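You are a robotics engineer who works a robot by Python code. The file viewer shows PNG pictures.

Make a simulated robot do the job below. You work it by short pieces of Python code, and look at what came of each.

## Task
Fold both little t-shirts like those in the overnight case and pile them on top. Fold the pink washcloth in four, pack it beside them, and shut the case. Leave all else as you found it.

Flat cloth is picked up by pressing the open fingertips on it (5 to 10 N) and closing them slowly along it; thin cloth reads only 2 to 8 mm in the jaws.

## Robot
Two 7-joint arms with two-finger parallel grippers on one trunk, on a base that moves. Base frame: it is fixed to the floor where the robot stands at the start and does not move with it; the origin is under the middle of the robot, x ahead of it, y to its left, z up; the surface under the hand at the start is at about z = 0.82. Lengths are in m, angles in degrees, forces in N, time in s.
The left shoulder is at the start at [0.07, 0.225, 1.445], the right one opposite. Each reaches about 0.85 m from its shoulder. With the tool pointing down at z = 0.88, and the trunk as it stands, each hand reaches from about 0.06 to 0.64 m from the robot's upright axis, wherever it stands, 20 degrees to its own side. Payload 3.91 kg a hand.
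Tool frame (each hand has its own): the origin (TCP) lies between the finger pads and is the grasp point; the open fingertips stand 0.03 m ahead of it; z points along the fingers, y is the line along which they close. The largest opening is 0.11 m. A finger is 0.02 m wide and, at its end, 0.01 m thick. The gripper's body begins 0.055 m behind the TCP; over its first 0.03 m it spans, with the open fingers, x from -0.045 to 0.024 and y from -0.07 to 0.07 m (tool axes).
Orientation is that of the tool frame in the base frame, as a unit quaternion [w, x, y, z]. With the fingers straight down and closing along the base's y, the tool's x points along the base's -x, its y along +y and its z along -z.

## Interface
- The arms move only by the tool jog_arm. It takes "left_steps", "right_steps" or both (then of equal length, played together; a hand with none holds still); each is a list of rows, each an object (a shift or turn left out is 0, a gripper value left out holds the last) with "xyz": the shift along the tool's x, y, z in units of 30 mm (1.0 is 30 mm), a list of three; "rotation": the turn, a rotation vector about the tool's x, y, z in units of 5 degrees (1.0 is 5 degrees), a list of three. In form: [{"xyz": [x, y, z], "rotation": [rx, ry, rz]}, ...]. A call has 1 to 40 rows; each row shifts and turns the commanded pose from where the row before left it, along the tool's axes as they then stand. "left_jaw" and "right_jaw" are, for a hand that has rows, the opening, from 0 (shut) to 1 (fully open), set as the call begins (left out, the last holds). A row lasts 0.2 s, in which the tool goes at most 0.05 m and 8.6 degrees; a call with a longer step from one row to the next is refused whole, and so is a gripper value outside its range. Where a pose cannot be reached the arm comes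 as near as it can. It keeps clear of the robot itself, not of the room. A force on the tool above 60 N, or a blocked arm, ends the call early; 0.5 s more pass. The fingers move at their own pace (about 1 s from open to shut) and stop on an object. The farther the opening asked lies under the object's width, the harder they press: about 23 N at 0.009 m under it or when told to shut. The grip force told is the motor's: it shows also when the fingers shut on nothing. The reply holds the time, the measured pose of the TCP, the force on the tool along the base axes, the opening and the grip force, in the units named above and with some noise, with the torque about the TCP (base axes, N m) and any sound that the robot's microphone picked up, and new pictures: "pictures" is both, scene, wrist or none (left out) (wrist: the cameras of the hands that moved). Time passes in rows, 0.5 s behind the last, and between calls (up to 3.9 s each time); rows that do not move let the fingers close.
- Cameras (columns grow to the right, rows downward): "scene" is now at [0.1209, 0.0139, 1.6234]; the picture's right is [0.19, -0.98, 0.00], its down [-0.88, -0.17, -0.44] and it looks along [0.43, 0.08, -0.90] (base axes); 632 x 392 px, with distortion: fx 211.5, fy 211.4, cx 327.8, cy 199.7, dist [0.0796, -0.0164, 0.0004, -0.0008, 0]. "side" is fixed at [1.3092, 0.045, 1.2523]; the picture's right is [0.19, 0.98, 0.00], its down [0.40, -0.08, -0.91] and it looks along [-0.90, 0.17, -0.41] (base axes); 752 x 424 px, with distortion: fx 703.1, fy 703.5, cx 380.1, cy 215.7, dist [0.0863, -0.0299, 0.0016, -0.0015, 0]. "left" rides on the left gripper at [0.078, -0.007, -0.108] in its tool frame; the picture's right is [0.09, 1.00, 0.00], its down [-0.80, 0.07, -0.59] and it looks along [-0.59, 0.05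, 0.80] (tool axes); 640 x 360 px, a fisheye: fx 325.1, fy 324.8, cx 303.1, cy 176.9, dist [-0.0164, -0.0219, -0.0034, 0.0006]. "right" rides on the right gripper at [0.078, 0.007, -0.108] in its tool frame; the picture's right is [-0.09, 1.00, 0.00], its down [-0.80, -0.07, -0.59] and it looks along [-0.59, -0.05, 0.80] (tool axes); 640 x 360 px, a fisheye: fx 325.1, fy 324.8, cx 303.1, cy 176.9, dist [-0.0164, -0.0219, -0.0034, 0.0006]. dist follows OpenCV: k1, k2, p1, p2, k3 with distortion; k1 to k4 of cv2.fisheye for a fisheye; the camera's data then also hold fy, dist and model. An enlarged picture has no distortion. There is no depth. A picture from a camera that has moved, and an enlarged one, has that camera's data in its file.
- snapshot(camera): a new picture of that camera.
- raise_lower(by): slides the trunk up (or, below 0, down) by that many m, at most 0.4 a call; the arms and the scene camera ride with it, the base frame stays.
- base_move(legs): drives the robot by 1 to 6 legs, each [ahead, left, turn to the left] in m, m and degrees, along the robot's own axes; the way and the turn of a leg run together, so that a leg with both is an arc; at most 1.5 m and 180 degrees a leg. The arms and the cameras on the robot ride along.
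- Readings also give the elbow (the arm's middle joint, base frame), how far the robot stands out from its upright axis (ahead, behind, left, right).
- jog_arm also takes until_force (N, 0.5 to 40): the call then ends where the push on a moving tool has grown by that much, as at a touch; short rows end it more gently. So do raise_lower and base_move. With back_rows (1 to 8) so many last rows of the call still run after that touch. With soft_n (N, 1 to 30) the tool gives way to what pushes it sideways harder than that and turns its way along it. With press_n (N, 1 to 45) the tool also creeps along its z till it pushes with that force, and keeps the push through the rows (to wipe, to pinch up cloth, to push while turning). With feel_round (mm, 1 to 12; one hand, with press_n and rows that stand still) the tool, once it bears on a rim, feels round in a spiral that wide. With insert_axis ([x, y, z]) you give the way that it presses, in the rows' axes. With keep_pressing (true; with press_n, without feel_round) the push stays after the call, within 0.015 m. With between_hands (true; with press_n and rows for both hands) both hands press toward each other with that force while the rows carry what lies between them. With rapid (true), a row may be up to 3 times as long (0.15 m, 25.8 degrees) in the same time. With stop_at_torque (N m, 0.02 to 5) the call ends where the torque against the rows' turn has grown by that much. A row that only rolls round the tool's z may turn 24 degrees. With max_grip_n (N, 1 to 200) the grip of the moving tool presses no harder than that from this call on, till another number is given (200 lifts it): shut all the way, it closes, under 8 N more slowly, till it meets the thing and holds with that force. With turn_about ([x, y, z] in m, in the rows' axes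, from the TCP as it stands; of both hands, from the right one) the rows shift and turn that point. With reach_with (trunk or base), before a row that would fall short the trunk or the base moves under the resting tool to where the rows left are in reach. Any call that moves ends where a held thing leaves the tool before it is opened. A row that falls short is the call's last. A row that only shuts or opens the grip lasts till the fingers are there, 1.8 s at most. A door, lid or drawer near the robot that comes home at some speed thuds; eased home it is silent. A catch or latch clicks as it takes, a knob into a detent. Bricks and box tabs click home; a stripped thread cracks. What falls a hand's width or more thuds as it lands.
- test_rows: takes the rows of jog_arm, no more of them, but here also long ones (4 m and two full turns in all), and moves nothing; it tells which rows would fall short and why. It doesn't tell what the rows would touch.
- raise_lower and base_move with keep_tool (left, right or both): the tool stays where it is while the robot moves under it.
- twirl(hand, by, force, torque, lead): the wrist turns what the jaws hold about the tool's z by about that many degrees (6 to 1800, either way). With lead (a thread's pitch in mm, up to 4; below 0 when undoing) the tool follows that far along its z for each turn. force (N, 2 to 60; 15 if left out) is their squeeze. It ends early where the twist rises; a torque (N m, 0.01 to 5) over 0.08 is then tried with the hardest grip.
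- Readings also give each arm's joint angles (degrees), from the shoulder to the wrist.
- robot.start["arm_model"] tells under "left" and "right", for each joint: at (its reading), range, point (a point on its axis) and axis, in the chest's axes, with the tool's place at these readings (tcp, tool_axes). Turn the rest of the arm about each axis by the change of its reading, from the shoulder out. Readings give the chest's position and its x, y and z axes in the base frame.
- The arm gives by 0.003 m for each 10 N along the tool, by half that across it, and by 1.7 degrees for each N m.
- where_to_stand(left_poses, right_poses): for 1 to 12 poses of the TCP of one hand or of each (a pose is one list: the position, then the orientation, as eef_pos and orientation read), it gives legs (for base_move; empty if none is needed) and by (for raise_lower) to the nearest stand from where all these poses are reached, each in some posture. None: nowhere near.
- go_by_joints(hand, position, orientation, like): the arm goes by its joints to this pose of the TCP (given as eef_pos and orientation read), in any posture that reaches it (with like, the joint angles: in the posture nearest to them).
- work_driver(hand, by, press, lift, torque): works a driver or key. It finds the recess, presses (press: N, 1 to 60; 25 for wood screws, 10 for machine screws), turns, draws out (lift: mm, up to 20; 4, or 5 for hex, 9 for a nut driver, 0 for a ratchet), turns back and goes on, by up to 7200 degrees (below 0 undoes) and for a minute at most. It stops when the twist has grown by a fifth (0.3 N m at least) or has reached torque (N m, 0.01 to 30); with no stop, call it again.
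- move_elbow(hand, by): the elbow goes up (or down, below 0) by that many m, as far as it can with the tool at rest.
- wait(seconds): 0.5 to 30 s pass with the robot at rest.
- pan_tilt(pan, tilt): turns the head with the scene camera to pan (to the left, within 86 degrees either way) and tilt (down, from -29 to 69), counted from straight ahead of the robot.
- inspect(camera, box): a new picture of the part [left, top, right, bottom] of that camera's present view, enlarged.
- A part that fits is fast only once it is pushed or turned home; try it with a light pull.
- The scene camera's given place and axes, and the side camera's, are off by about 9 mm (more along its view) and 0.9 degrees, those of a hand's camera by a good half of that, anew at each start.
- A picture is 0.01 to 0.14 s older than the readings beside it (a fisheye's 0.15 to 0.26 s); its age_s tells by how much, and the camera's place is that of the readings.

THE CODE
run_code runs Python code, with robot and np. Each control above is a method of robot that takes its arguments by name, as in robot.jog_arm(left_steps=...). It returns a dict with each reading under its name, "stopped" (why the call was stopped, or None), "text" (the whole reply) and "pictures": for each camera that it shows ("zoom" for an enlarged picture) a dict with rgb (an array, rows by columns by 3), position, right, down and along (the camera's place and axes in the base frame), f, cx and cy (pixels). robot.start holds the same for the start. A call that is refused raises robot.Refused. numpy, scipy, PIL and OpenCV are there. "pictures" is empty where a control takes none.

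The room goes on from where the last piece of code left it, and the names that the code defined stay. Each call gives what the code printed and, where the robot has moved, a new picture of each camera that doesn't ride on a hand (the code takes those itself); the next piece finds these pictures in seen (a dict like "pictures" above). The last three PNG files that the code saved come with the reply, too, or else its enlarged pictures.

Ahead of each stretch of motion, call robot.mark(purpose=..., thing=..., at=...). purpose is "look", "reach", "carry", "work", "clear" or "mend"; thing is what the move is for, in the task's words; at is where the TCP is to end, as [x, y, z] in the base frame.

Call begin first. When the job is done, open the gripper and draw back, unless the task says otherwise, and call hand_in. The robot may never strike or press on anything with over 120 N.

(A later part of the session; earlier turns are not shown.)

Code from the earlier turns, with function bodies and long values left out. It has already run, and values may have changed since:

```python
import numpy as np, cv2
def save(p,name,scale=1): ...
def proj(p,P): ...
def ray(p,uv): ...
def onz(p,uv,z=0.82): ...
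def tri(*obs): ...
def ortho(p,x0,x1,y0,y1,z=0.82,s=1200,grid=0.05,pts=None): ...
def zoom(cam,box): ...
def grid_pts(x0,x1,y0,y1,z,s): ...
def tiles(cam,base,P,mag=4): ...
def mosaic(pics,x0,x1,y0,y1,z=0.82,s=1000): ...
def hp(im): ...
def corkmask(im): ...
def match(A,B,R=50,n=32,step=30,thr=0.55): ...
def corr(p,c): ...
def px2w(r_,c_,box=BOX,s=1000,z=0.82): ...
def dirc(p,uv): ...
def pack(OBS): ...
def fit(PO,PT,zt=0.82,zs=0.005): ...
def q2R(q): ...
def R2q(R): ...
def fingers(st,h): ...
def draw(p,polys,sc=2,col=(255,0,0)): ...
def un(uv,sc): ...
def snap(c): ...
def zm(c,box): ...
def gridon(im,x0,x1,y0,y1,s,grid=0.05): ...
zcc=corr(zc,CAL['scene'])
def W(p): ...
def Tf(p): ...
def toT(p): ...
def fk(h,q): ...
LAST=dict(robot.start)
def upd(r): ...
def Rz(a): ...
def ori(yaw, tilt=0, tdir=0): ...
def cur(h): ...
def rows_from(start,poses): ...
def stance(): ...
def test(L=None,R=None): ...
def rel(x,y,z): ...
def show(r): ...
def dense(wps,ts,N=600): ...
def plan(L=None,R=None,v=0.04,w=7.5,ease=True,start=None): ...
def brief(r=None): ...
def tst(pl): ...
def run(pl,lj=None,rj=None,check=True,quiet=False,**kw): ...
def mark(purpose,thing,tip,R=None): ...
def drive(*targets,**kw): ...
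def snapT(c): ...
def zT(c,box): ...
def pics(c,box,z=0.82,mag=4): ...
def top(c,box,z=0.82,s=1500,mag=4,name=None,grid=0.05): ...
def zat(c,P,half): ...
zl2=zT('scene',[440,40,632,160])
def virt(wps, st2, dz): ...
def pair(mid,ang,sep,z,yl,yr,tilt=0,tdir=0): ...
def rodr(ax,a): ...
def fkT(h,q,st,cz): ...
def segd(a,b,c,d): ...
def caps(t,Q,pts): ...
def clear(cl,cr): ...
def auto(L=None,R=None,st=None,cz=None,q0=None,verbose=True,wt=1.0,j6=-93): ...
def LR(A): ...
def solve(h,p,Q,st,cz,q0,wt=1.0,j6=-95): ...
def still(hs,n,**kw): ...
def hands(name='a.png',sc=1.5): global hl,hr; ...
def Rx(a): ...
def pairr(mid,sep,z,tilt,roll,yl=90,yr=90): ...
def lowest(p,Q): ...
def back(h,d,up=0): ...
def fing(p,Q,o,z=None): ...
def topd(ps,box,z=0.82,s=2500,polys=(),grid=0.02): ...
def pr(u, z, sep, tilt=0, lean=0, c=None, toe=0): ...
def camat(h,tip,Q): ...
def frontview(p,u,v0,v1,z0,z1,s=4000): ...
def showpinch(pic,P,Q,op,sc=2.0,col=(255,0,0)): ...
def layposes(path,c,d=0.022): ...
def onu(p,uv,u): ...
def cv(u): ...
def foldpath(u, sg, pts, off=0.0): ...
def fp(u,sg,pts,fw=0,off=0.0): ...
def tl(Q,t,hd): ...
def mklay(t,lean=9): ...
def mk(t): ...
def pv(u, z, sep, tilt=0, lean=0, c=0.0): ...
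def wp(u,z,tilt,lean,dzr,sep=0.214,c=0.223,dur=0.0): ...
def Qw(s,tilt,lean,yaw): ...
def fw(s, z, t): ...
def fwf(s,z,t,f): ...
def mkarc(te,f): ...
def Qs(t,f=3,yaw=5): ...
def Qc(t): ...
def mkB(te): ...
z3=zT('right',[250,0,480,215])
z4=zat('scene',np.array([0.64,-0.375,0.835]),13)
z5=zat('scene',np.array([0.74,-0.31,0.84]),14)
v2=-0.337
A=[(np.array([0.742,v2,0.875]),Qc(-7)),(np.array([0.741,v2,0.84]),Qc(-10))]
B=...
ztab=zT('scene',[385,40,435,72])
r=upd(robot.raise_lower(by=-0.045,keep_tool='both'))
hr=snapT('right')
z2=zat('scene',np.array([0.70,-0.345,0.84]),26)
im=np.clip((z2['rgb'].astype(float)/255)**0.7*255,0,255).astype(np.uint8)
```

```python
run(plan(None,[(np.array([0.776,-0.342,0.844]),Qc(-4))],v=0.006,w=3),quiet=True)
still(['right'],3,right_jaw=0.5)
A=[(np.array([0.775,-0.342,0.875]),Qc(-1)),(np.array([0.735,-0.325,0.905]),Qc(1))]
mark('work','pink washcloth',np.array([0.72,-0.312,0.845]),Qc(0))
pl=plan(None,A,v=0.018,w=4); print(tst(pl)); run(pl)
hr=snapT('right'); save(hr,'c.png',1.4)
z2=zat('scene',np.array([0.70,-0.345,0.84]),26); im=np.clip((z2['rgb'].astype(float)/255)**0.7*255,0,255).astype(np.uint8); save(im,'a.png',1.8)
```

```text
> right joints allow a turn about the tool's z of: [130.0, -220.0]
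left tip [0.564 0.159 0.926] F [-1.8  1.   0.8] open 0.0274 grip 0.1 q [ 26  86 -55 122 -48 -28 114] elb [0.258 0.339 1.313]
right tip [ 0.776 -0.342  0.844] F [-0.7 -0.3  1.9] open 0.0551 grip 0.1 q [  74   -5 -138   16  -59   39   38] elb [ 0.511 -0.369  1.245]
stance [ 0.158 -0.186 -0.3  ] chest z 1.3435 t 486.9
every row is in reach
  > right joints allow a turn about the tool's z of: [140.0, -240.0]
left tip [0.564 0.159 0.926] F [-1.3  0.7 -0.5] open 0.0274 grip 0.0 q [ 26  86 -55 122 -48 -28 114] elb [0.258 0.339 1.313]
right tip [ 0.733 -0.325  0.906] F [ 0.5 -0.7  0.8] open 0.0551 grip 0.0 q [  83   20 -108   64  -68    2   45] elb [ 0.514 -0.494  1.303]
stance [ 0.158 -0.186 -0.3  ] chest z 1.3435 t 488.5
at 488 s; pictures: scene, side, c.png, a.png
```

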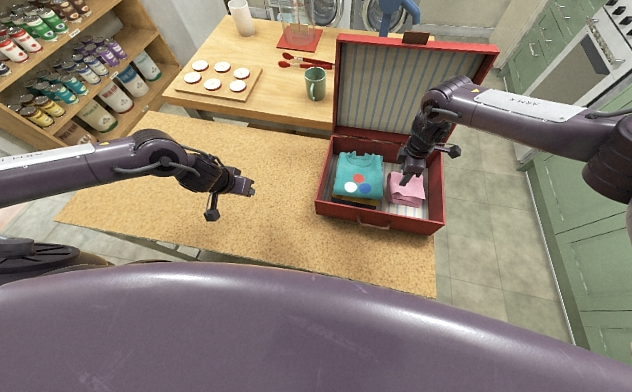

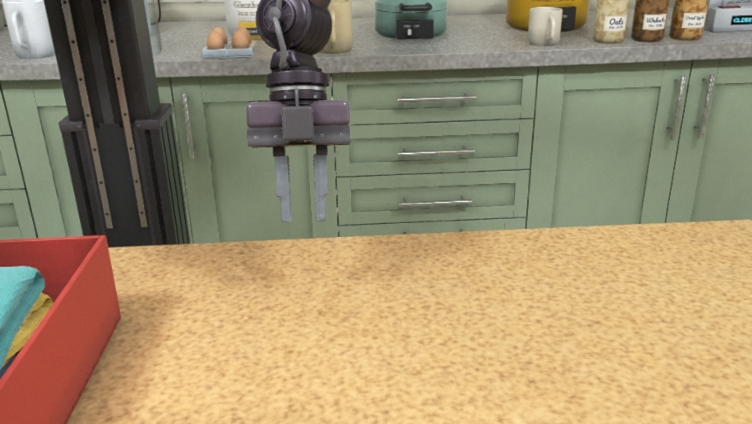

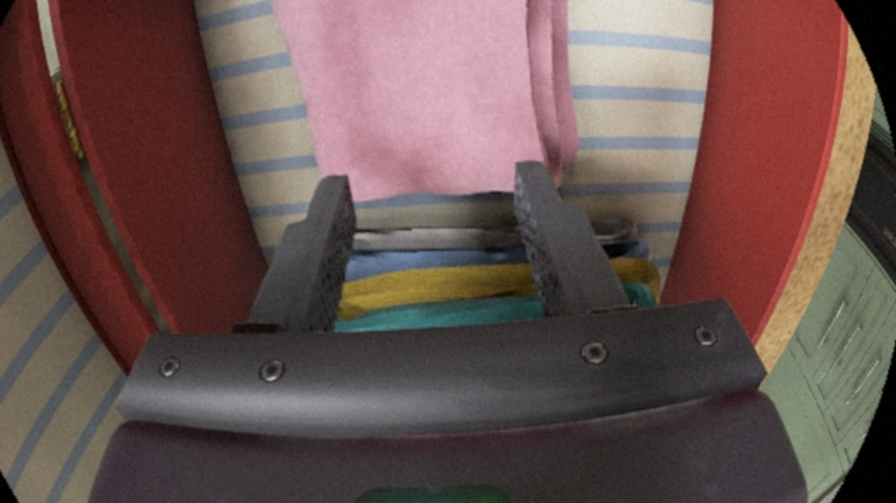

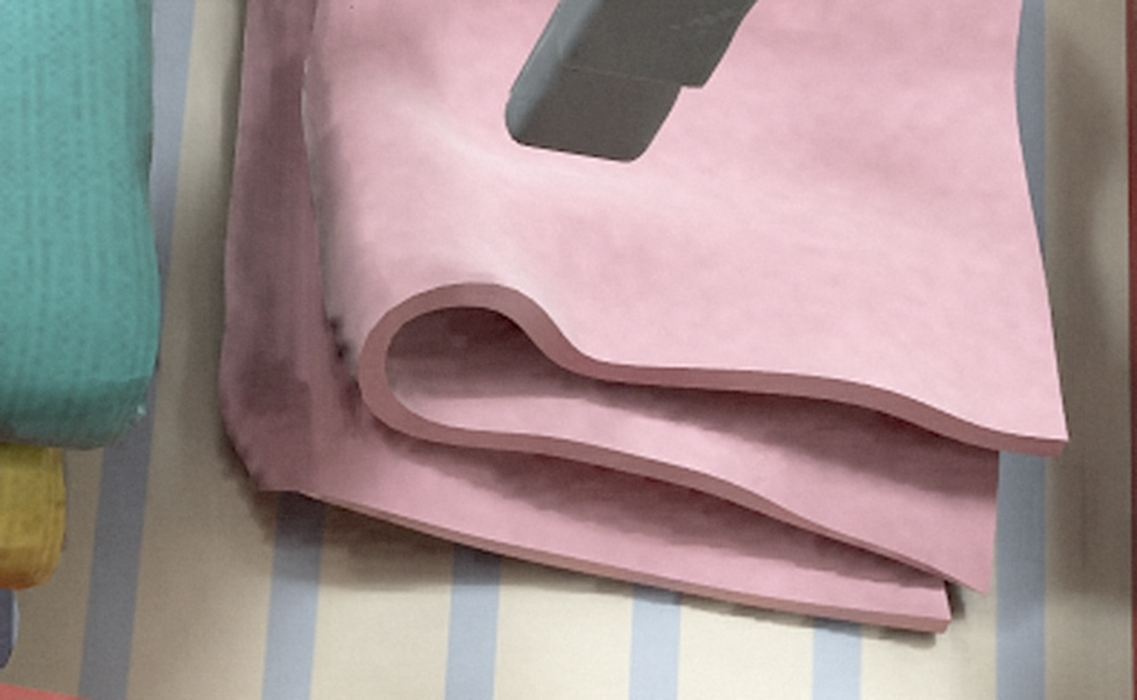

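```python
ps,im=top('scene',(0.60,0.84,-0.45,-0.25),z=0.84,s=3600,name='b.png')
z3=zT('right',[170,0,440,170]); save(z3,'c.png',1.5)
for z in (0.826,0.835,0.845): print(z,onz(z2,un((222,400),1.8),z),onz(z2,un((262,490),1.8),z),onz(z2,un((945,622),1.8),z))
```

```text
0.826 [ 0.687 -0.293  0.826] [ 0.671 -0.3    0.826] [ 0.668 -0.411  0.826]
0.835 [ 0.681 -0.291  0.835] [ 0.666 -0.299  0.835] [ 0.663 -0.408  0.835]
0.845 [ 0.676 -0.289  0.845] [ 0.66  -0.297  0.845] [ 0.658 -0.404  0.845]
at 488 s; pictures: b.png, c.png
```

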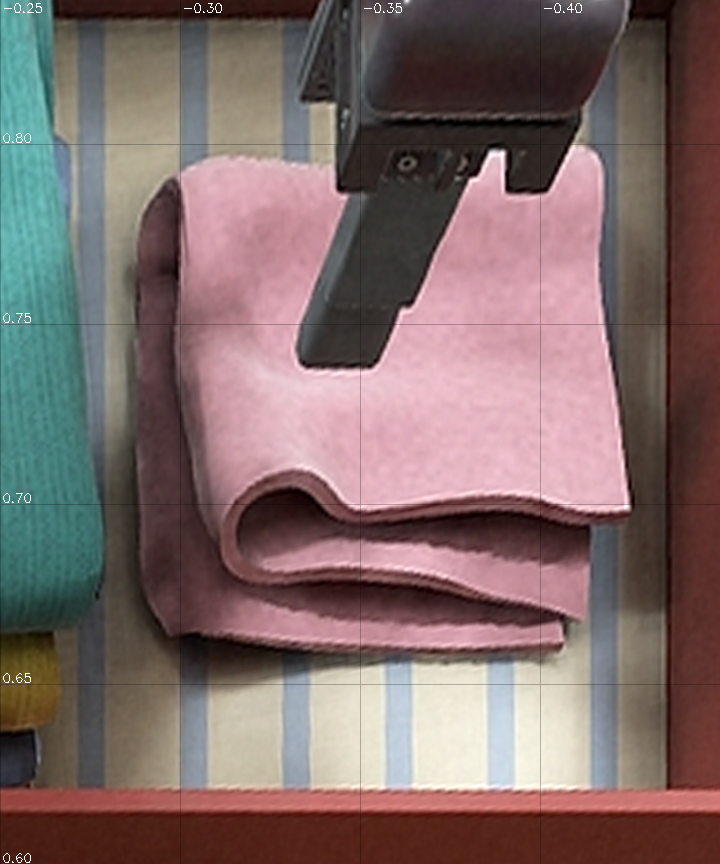

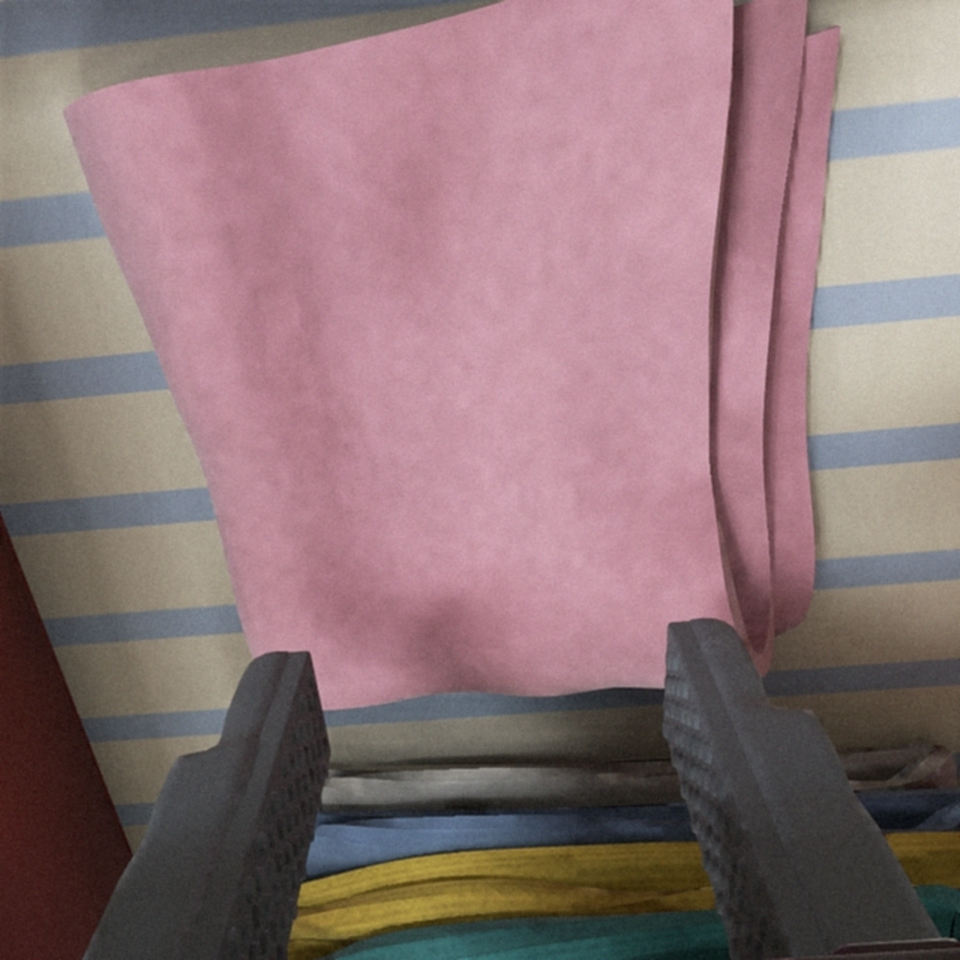

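```python
A=[(np.array([0.737,-0.35,0.87]),Qc(0)),(np.array([0.737,-0.352,0.845]),Qc(0))]
mark('work','pink washcloth',np.array([0.72,-0.352,0.838]),Qc(0))
run(plan(None,A,v=0.018,w=4),rj=0.3,quiet=True)
still(['right'],6,press_n=4)
p,Q=cur('right')
run(plan(None,[(p+np.array([-0.016,0.002,0]),Q)],v=0.004,w=3),press_n=4)
z2=zat('scene',np.array([0.70,-0.345,0.84]),26); im=np.clip((z2['rgb'].astype(float)/255)**0.7*255,0,255).astype(np.uint8); save(im,'a.png',1.8)
hr=snapT('right'); save(hr,'c.png',1.4)
```

```text
> right joints allow a turn about the tool's z of: [320.0, -230.0]
left tip [0.564 0.159 0.926] F [-1.   0.7 -0.5] open 0.0274 grip 0.0 q [ 26  85 -55 122 -48 -28 114] elb [0.258 0.339 1.313]
right tip [ 0.738 -0.352  0.845] F [-1.4  0.5  3.8] open 0.0331 grip 0.3 q [  77   18 -110   52  -62    4   38] elb [ 0.511 -0.483  1.27 ]
stance [ 0.158 -0.186 -0.3  ] chest z 1.3435 t 491.5
  > right joints allow a turn about the tool's z of: [150.0, -230.0]
left tip [0.564 0.159 0.926] F [-0.9  0.7 -0.5] open 0.0274 grip 0.0 q [ 26  86 -55 122 -48 -28 114] elb [0.258 0.339 1.313]
right tip [ 0.721 -0.35   0.844] F [ 0.9 -0.2  3.3] open 0.0331 grip 0.1 q [  77   21 -110   58  -62    1   40] elb [ 0.507 -0.497  1.271]
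stance [ 0.158 -0.186 -0.3  ] chest z 1.3435 t 493.2
at 493 s; pictures: scene, side, a.png, c.png
```

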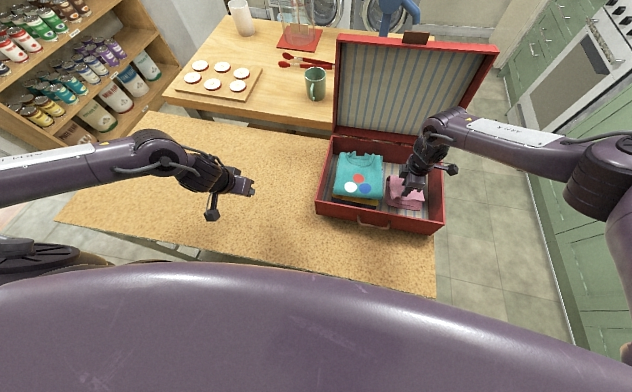

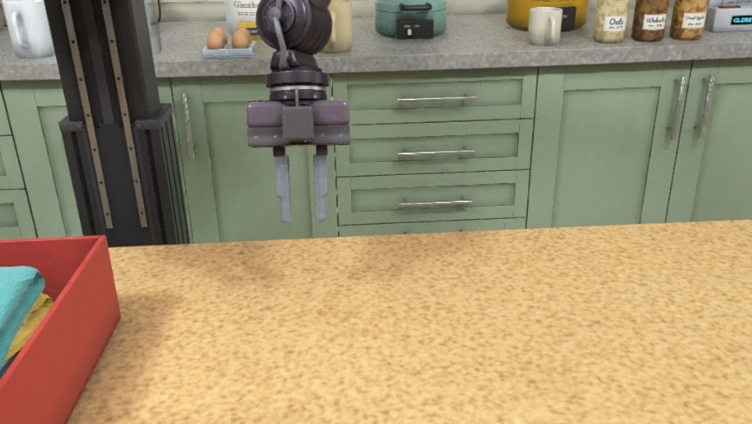

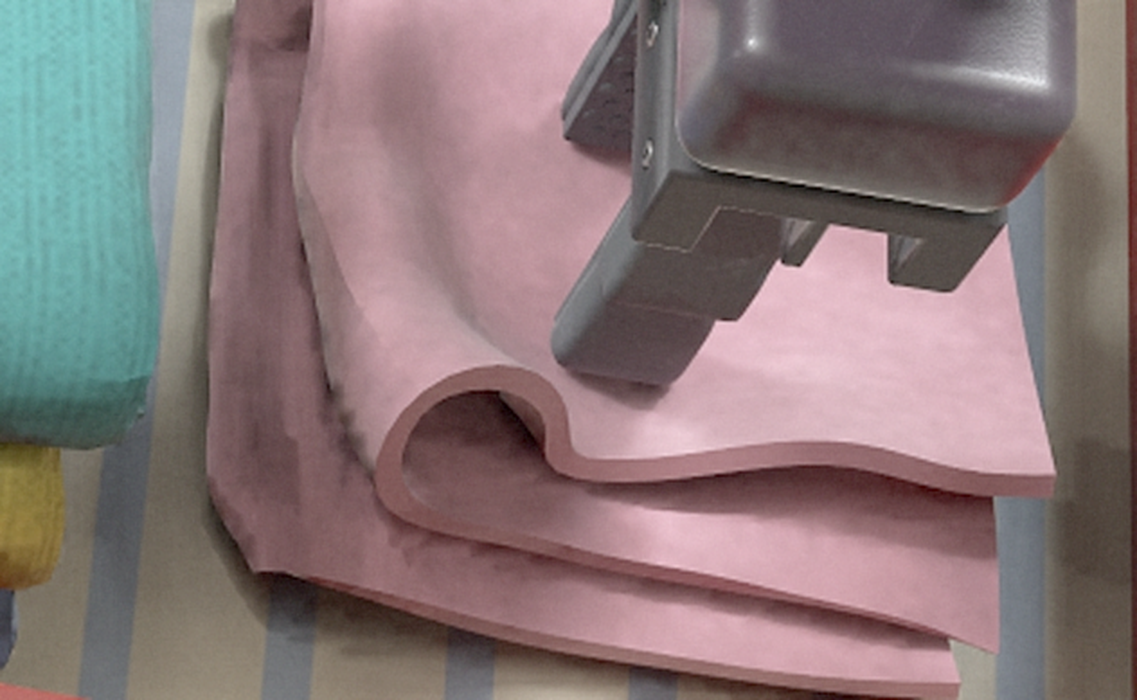

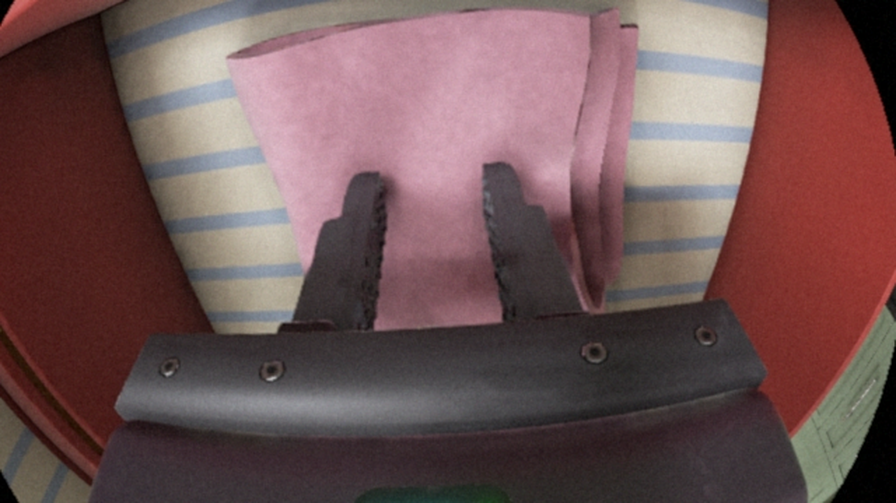

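```python
still(['right'],5,press_n=9)
A=[(np.array([0.718,-0.345,0.885]),Qc(0)),(np.array([0.712,-0.316,0.888]),Qc(0)),(np.array([0.712,-0.313,0.849]),Qc(0))]
mark('work','pink washcloth',A[-1][0],A[-1][1])
run(plan(None,A,v=0.018,w=4),rj=0.55,quiet=True)
still(['right'],8,press_n=12)
z2=zat('scene',np.array([0.69,-0.345,0.84]),26); im=np.clip((z2['rgb'].astype(float)/255)**0.7*255,0,255).astype(np.uint8); save(im,'a.png',1.8)
hr=snapT('right'); save(hr,'c.png',1.4)
```

```text
> right joints allow a turn about the tool's z of: [150.0, -230.0]
left tip [0.564 0.159 0.926] F [-0.9  0.7 -0.5] open 0.0274 grip 0.0 q [ 26  85 -55 122 -48 -28 114] elb [0.259 0.34  1.312]
right tip [ 0.722 -0.35   0.841] F [0.3 0.2 7.7] open 0.0331 grip 0.7 q [  76   20 -110   58  -62    2   40] elb [ 0.507 -0.495  1.269]
stance [ 0.158 -0.186 -0.3  ] chest z 1.3435 t 494.5
  > right joints allow a turn about the tool's z of: [300.0, -240.0]
left tip [0.564 0.159 0.926] F [-1.2  0.6  0. ] open 0.0274 grip 0.1 q [ 26  85 -55 122 -48 -28 114] elb [0.259 0.34  1.312]
right tip [ 0.712 -0.313  0.841] F [-0.6  1.7 11.2] open 0.0597 grip 0.2 q [  75   16 -108   58  -64   -1   43] elb [ 0.511 -0.476  1.263]
stance [ 0.158 -0.186 -0.3  ] chest z 1.3436 t 498.3
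at 498 s; pictures: scene, side, a.png, c.png
```

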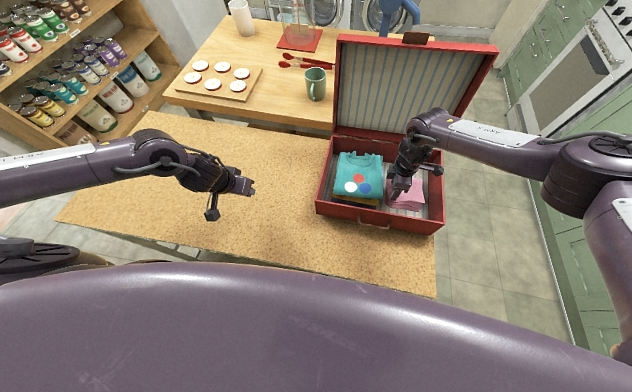

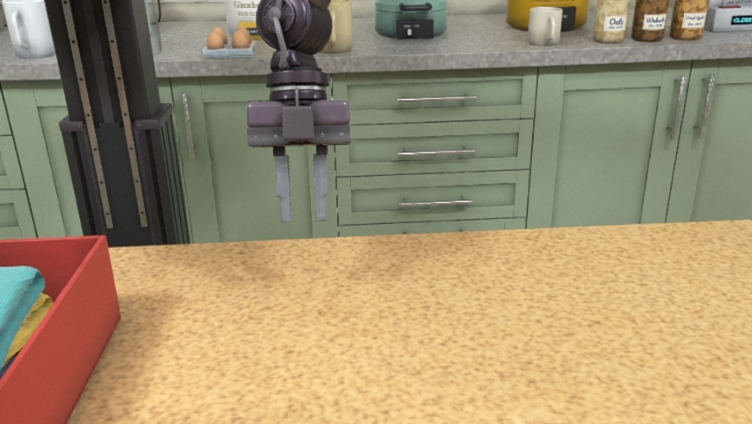

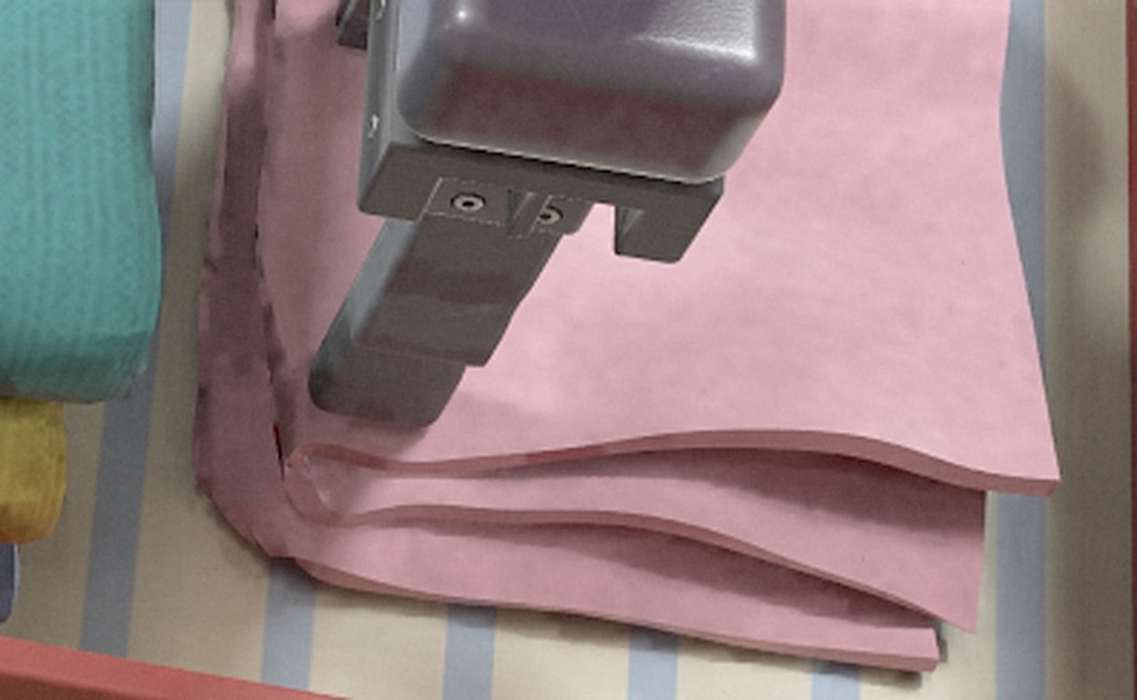

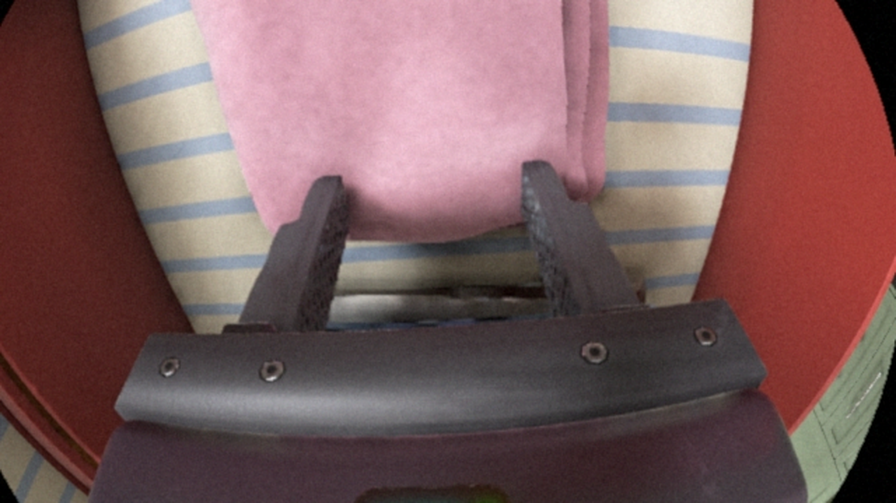

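```python
A=[(np.array([0.712,-0.318,0.89]),Qc(2)),(np.array([0.70,-0.33,0.975]),Qc(14))]
mark('clear','pink washcloth',A[-1][0],A[-1][1])
run(plan(None,A,v=0.025,w=5))
z2=zat('scene',np.array([0.70,-0.345,0.84]),26); im=np.clip((z2['rgb'].astype(float)/255)**0.7*255,0,255).astype(np.uint8); save(im,'a.png',1.8)
hr=snapT('right'); save(hr,'c.png',1.4)
zlid=zT('scene',[320,20,510,150]); save(zlid,'b.png',1.7)
```

```text
> right joints allow a turn about the tool's z of: [120.0, -250.0]
left tip [0.564 0.159 0.926] F [-1.   0.2  2.2] open 0.0274 grip 0.1 q [ 26  86 -55 122 -48 -28 114] elb [0.258 0.339 1.312]
right tip [ 0.699 -0.331  0.971] F [-2.   1.2 -0.8] open 0.06 grip 0.1 q [  87   36 -102   95  -69  -15   58] elb [ 0.482 -0.571  1.327]
stance [ 0.158 -0.186 -0.3  ] chest z 1.3423 t 500.2
at 500 s; pictures: scene, side, a.png, c.png, b.png
```

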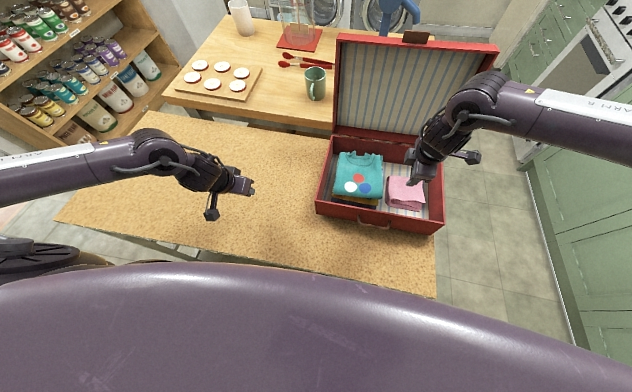

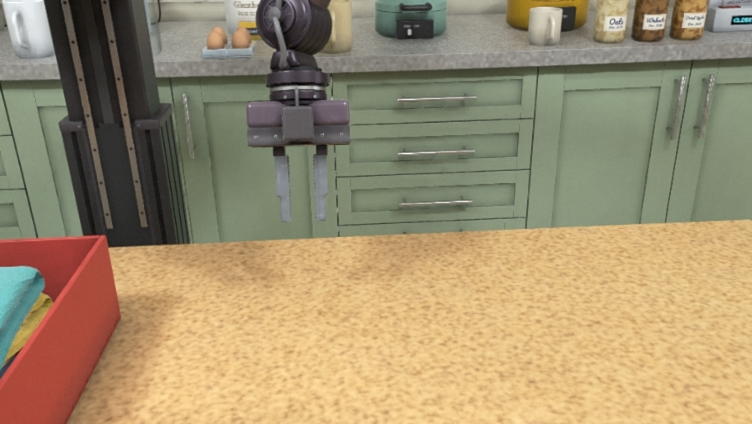

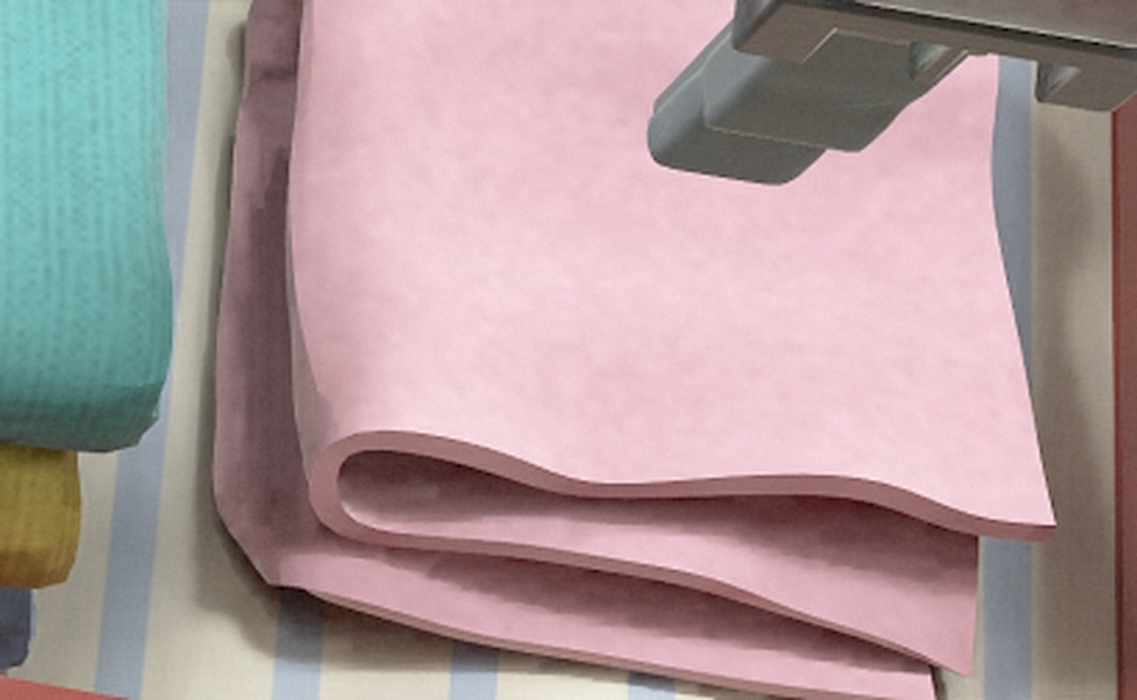

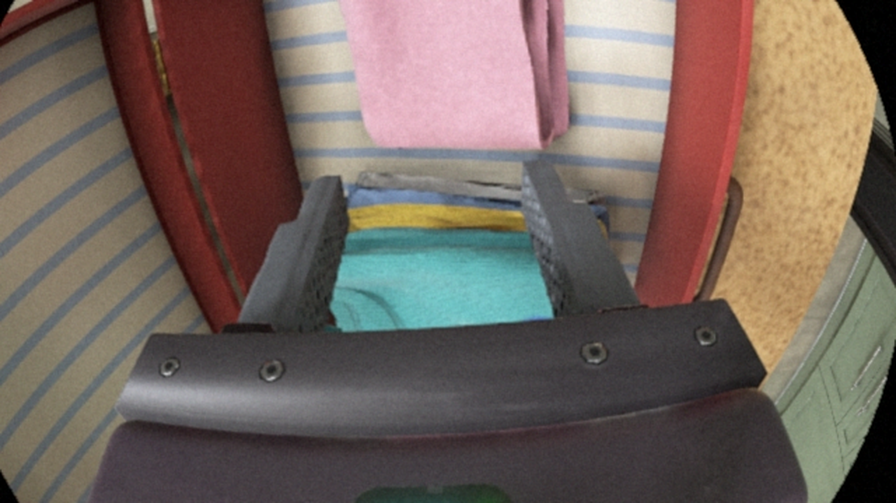

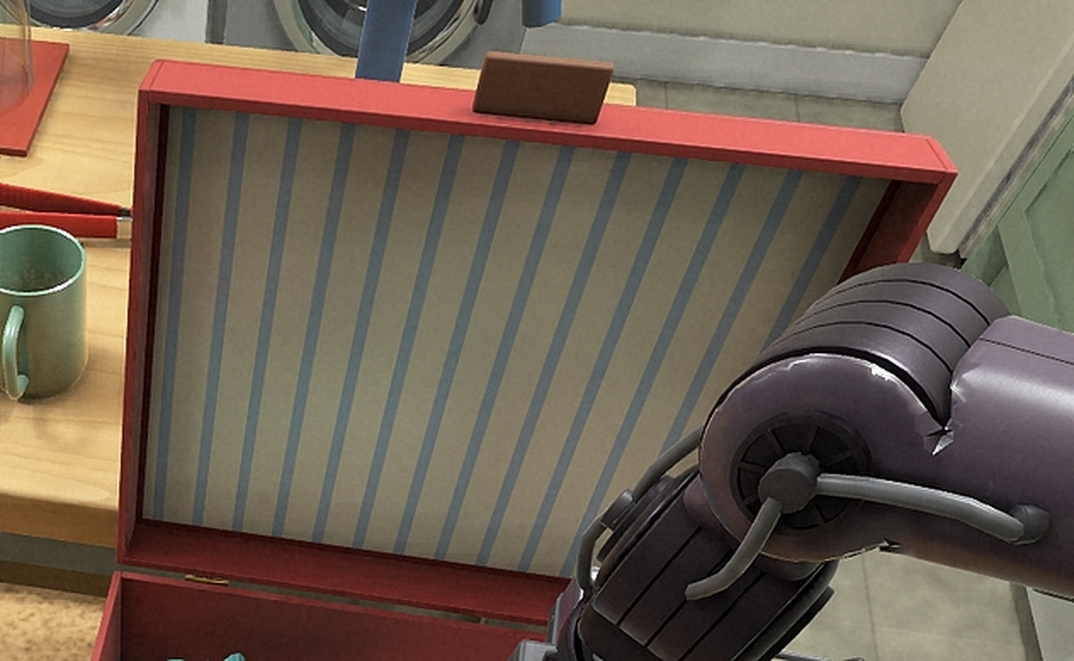

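```python
print(zl2['position'],zl2['rgb'].shape,zcc['position'],ztab['position'],zlid['position'])
save(zl2,'a.png',1.4)
hl=snapT('left'); save(hl,'b.png',1.5)
def onv(p,uv,v):
    a=onz(p,uv,0.0); b=onz(p,uv,0.5); t=(v-a[1])/(b[1]-a[1]); return a+t*(b-a)
zc2=zT('scene',[305,110,455,245]); save(zc2,'c.png',1.8)
```

```text
[0.246 0.389 1.618] (389, 632, 3) [0.127 0.017 1.617] [ 0.289 -0.166  1.56 ] [ 0.288 -0.166  1.515]
at 500 s; pictures: a.png, b.png, c.png
```

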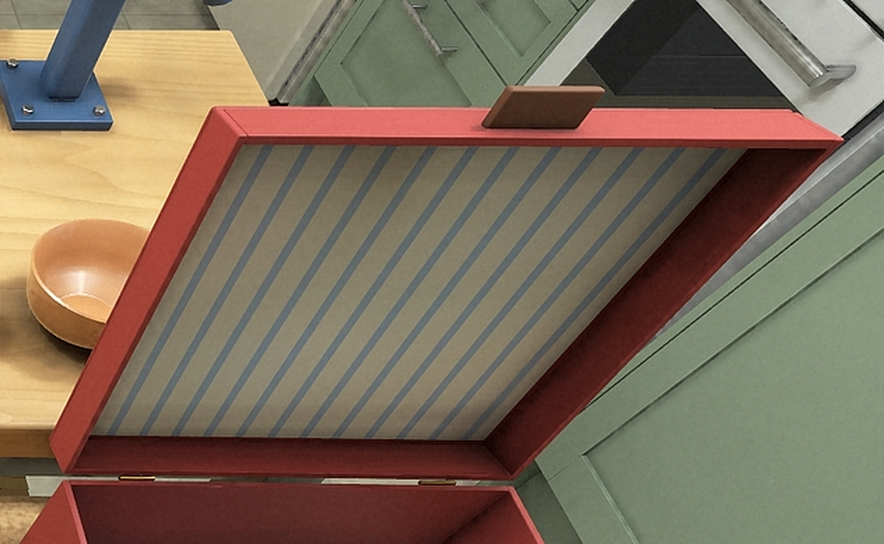

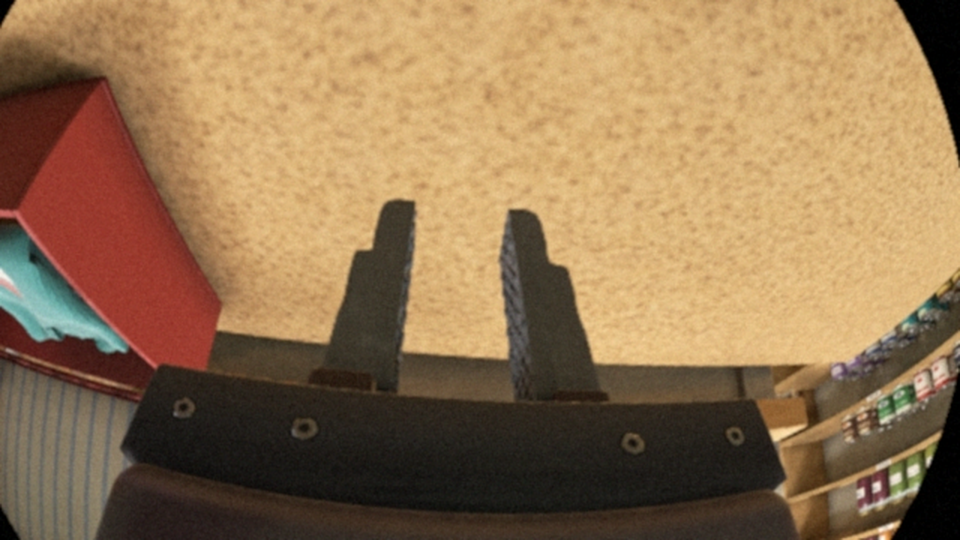

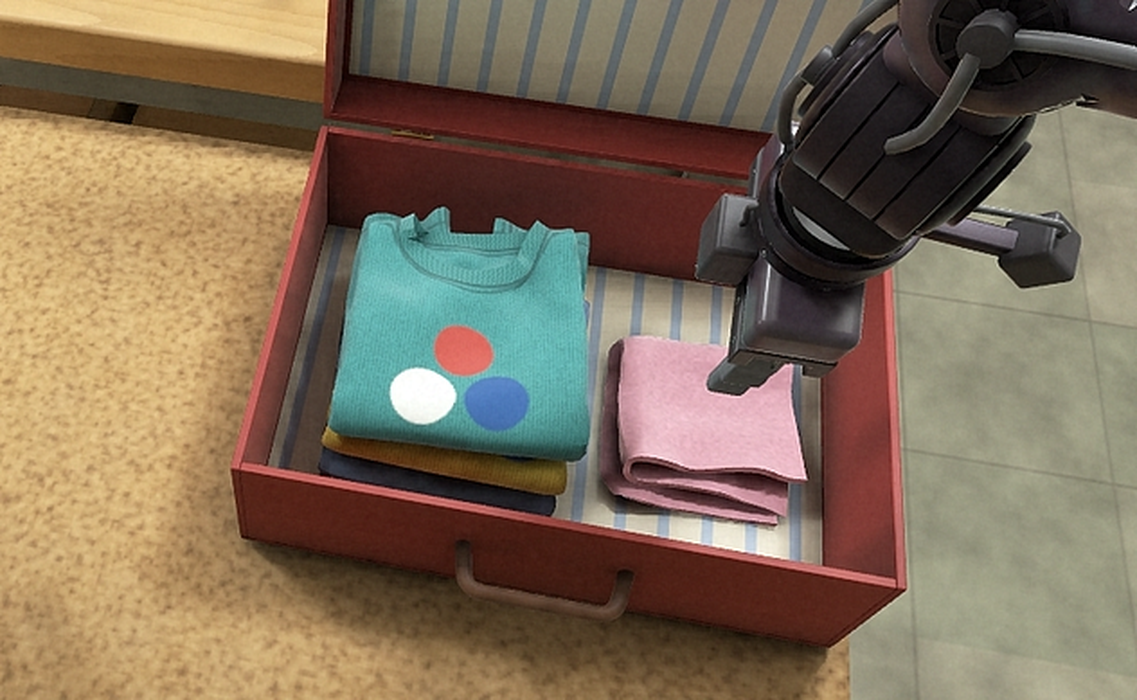

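```python
P={}
for n,a,b in [('rimL',(244,138),(138,92)),('topL',(214,107),(155,59)),('rimR',(843,141),(957,173)),('topR',(797,111),(932,137)),('lowL',(65,473),(118,563)),('caseL',(65,482),(114,572)),('hingeL',(137,479),(205,579))]:
    P[n]=tri((zl2,un(a,1.4)),(zlid,un(b,1.7))); print(n,P[n])
for n,a,b in [('tabBL',(485,127),(216,360)),('tabBR',(576,129),(600,400)),('tabTL',(513,91),(254,195)),('tabTR',(604,92),(648,235)),('tabTLback',(508,86),(258,178))]:
    P[n]=tri((zl2,un(a,1.4)),(ztab,un(b,1.4))); print(n,P[n])
print('front rim',onz(zc2,un((232,468),1.8),0.923),onz(zc2,un((906,589),1.8),0.923))
```

```text
rimL (array([ 0.9  , -0.058,  1.204]), [0.0003, 0.0003])
topL (array([ 0.949, -0.058,  1.195]), [0.0007, 0.0007])
rimR (array([ 0.904, -0.445,  1.203]), [0.0009, 0.0009])
topR (array([ 0.943, -0.442,  1.198]), [0.0005, 0.0005])
lowL (array([ 0.857, -0.059,  0.929]), [0.0004, 0.0004])
caseL (array([ 0.848, -0.057,  0.928]), [0.001, 0.001])
hingeL (array([ 0.852, -0.121,  0.929]), [0.0014, 0.0014])
tabBL (array([ 0.918, -0.223,  1.201]), [0.0002, 0.0002])
tabBR (array([ 0.917, -0.282,  1.201]), [0.0008, 0.0008])
tabTL (array([ 0.919, -0.222,  1.225]), [0.0007, 0.0007])
tabTR (array([ 0.92 , -0.281,  1.224]), [0.001, 0.001])
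tabTLback (array([ 0.926, -0.223,  1.223]), [0.0005, 0.0005])
front rim [ 0.575 -0.057  0.923] [ 0.575 -0.448  0.923]
at 500 s; pictures: none, as the robot has not moved
```

```python
HG=np.array([0.853,0,0.926]); VT=-0.252
def lidpose(phi,beta=35,r=0.2945,n=0.0195,backd=0.0,side=1,cam=1):
    f=np.radians(phi); b=np.radians(beta)
    er=np.array([-np.cos(f),0,np.sin(f)]); en=np.array([np.sin(f),0,np.cos(f)]); vv=np.array([0,side,0.])
    z=-(np.sin(b)*er+np.cos(b)*vv); x=cam*(np.cos(b)*er-np.sin(b)*vv); y=np.cross(z,x)
    p=HG+r*er+n*en+np.array([0,VT-side*0.008,0])
    return p-z*backd,np.stack([x,y,z],1)
res=[]
for cam,beta in ((1,35),(1,50),(-1,50)):
  for st in ((0.16,-0.10,-30),(0.16,0.0,-45),(0.16,-0.12,-45),(0.16,0.08,-45),(0.16,-0.05,-60)):
    for cz in (1.342,1.42):
        W0=[(np.array([0.72,0.0,1.2]),tl(ori(-60,0,0),60,-50))] if False else []
        A=[lidpose(100,beta,backd=0.07,cam=cam)]+[lidpose(p,beta,cam=cam) for p in (100,85,70,55,40,25,10,0)]+[lidpose(0,beta,backd=0.06,cam=cam)]
        t=tst(plan(virt(A,st,cz-LAST['chest position'][2]),None,v=0.04,w=8))
        print(cam,beta,st,cz,t[:150].replace('\n',' '))
```

```text
1 35 (0.16, -0.1, -30) 1.342 left hand would fall short: row 15, 16, 17, 18, 19, 20, 21, 22, 23, 24, 25, 26, 27, 28, 29, 30, 31, 32, 33, 34, 35, 37 (row 15: joint 3, 5, 7 at its e
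1 35 (0.16, -0.1, -30) 1.42 left hand would fall short: row 14, 15, 16, 17, 18, 19, 20, 21, 22, 23, 24, 25, 26, 27, 28, 29, 30, 31, 32, 33, 34, 35, 36 (row 14: the arm would meet
1 35 (0.16, 0.0, -45) 1.342 left hand would fall short: row 12, 13, 14, 15, 16, 17, 18, 19, 20, 21, 22, 32, 33, 34, 35, 36 (row 12: joint 5, 7 at its end (1 is at the shoulder); 
1 35 (0.16, 0.0, -45) 1.42 left hand would fall short: row 12, 13, 14, 15, 16, 17, 18, 19, 20, 33, 34, 35, 36, 37 (row 12: joint 5, 7 at its end (1 is at the shoulder); short by
1 35 (0.16, -0.12, -45) 1.342 left hand would fall short: row 15, 16, 17, 18, 19, 20, 21, 22, 23, 24, 25, 26 (row 15: joint 5, 7 at its end (1 is at the shoulder); short by 0.009 m
1 35 (0.16, -0.12, -45) 1.42 left hand would fall short: row 15, 16, 17, 18, 19, 20, 21, 22, 23, 36, 37, 38 (row 15: joint 5, 7 at its end (1 is at the shoulder); short by 0.012 m
1 35 (0.16, 0.08, -45) 1.342 left hand would fall short: row 11, 12, 13, 14, 15, 16, 17, 18, 19, 20, 21, 22, 31, 34, 35, 36, 37, 38 (row 11: joint 5, 7 at its end (1 is at the sho
1 35 (0.16, 0.08, -45) 1.42 left hand would fall short: row 11, 12, 13, 14, 15, 16, 17, 18, 19, 20, 33, 34, 35, 36, 37 (row 11: joint 5, 7 at its end (1 is at the shoulder); shor
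1 35 (0.16, -0.05, -60) 1.342 left hand would fall short: row 18, 19, 20, 21, 22, 23, 24, 25, 26, 27, 28, 29 (row 18: joint 5, 7 at its end (1 is at the shoulder); short by 0.006 m
1 35 (0.16, -0.05, -60) 1.42 left hand would fall short: row 17, 18, 19, 20, 21, 22, 23, 24, 25, 26, 27 (row 17: joint 5, 7 at its end (1 is at the shoulder); short by 0.006 m and
1 50 (0.16, -0.1, -30) 1.342 left hand would fall short: row 13, 14, 15, 16, 17, 18, 19, 20, 21, 22, 23, 24, 25, 26, 27, 28, 29, 30, 31, 32, 33, 34, 35, 37 (row 13: joint 3, 7 at 
1 50 (0.16, -0.1, -30) 1.42 left hand would fall short: row 13, 14, 15, 16, 17, 18, 20, 21, 22, 23, 24, 25, 26, 27, 28, 29, 30, 31, 32, 33, 34, 36 (row 13: joint 3, 5, 7 at its e
1 50 (0.16, 0.0, -45) 1.342 left hand would fall short: row 11, 12, 13, 14, 15, 16, 17, 18, 19, 20, 21, 22, 32, 33, 34, 35, 36 (row 11: joint 5, 7 at its end (1 is at the shoulde
1 50 (0.16, 0.0, -45) 1.42 left hand would fall short: row 11, 12, 13, 14, 15, 16, 17, 18, 19, 32, 33, 34, 35, 36, 37 (row 11: joint 5, 7 at its end (1 is at the shoulder); shor
1 50 (0.16, -0.12, -45) 1.342 left hand would fall short: row 14, 15, 16, 17, 18, 19, 20, 21, 22, 23, 24, 25, 36 (row 14: joint 5, 7 at its end (1 is at the shoulder); short by 0.0
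1 50 (0.16, -0.12, -45) 1.42 left hand would fall short: row 13, 14, 15, 16, 17, 18, 19, 20, 21, 32, 33, 34, 35, 36, 37 (row 13: joint 5, 7 at its end (1 is at the shoulder); shor
1 50 (0.16, 0.08, -45) 1.342 left hand would fall short: row 11, 12, 13, 14, 15, 16, 17, 18, 19, 20, 33, 34, 35, 36, 37, 38 (row 11: joint 5, 7 at its end (1 is at the shoulder); 
1 50 (0.16, 0.08, -45) 1.42 left hand would fall short: row 10, 11, 12, 13, 14, 15, 16, 17, 18, 19, 32, 33, 34, 35, 36, 37 (row 10: joint 5, 7 at its end (1 is at the shoulder); 
1 50 (0.16, -0.05, -60) 1.342 left hand would fall short: row 17, 18, 19, 20, 21, 22, 23, 24, 25, 26, 27, 28, 29, 30, 31, 32, 33, 34 (row 17: joint 5, 7 at its end (1 is at the sho
1 50 (0.16, -0.05, -60) 1.42 left hand would fall short: row 15, 16, 17, 18, 19, 20, 21, 22, 23, 24, 25, 26, 27, 28, 29, 30 (row 15: joint 5, 7 at its end (1 is at the shoulder); 
-1 50 (0.16, -0.1, -30) 1.342 every row is in reach
-1 50 (0.16, -0.1, -30) 1.42 every row is in reach
-1 50 (0.16, 0.0, -45) 1.342 left hand would fall short: row 30, 31 (row 30: joint 3, 6 at its end (1 is at the shoulder); short by 0.031 m and 1.0 degrees; another posture of the
-1 50 (0.16, 0.0, -45) 1.42 every row is in reach
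-1 50 (0.16, -0.12, -45) 1.342 left hand would fall short: row 21, 22, 23, 24, 25, 26, 27, 28, 29, 30 (row 21: joint 4 at its end (1 is at the shoulder); short by 0.019 m and 3.0 de
-1 50 (0.16, -0.12, -45) 1.42 every row is in reach
-1 50 (0.16, 0.08, -45) 1.342 every row is in reach
-1 50 (0.16, 0.08, -45) 1.42 every row is in reach
-1 50 (0.16, -0.05, -60) 1.342 left hand would fall short: row 21, 22, 23, 24, 25, 26, 27, 28, 29, 30, 31 (row 21: joint 4 at its end (1 is at the shoulder); short by 0.007 m and 1.
-1 50 (0.16, -0.05, -60) 1.42 left hand would fall short: row 22, 23, 24, 25, 26, 27, 28, 29 (row 22: joint 5 at its end (1 is at the shoulder); short by 0.037 m and 7.0 degrees; a
at 500 s; pictures: scene, side
```

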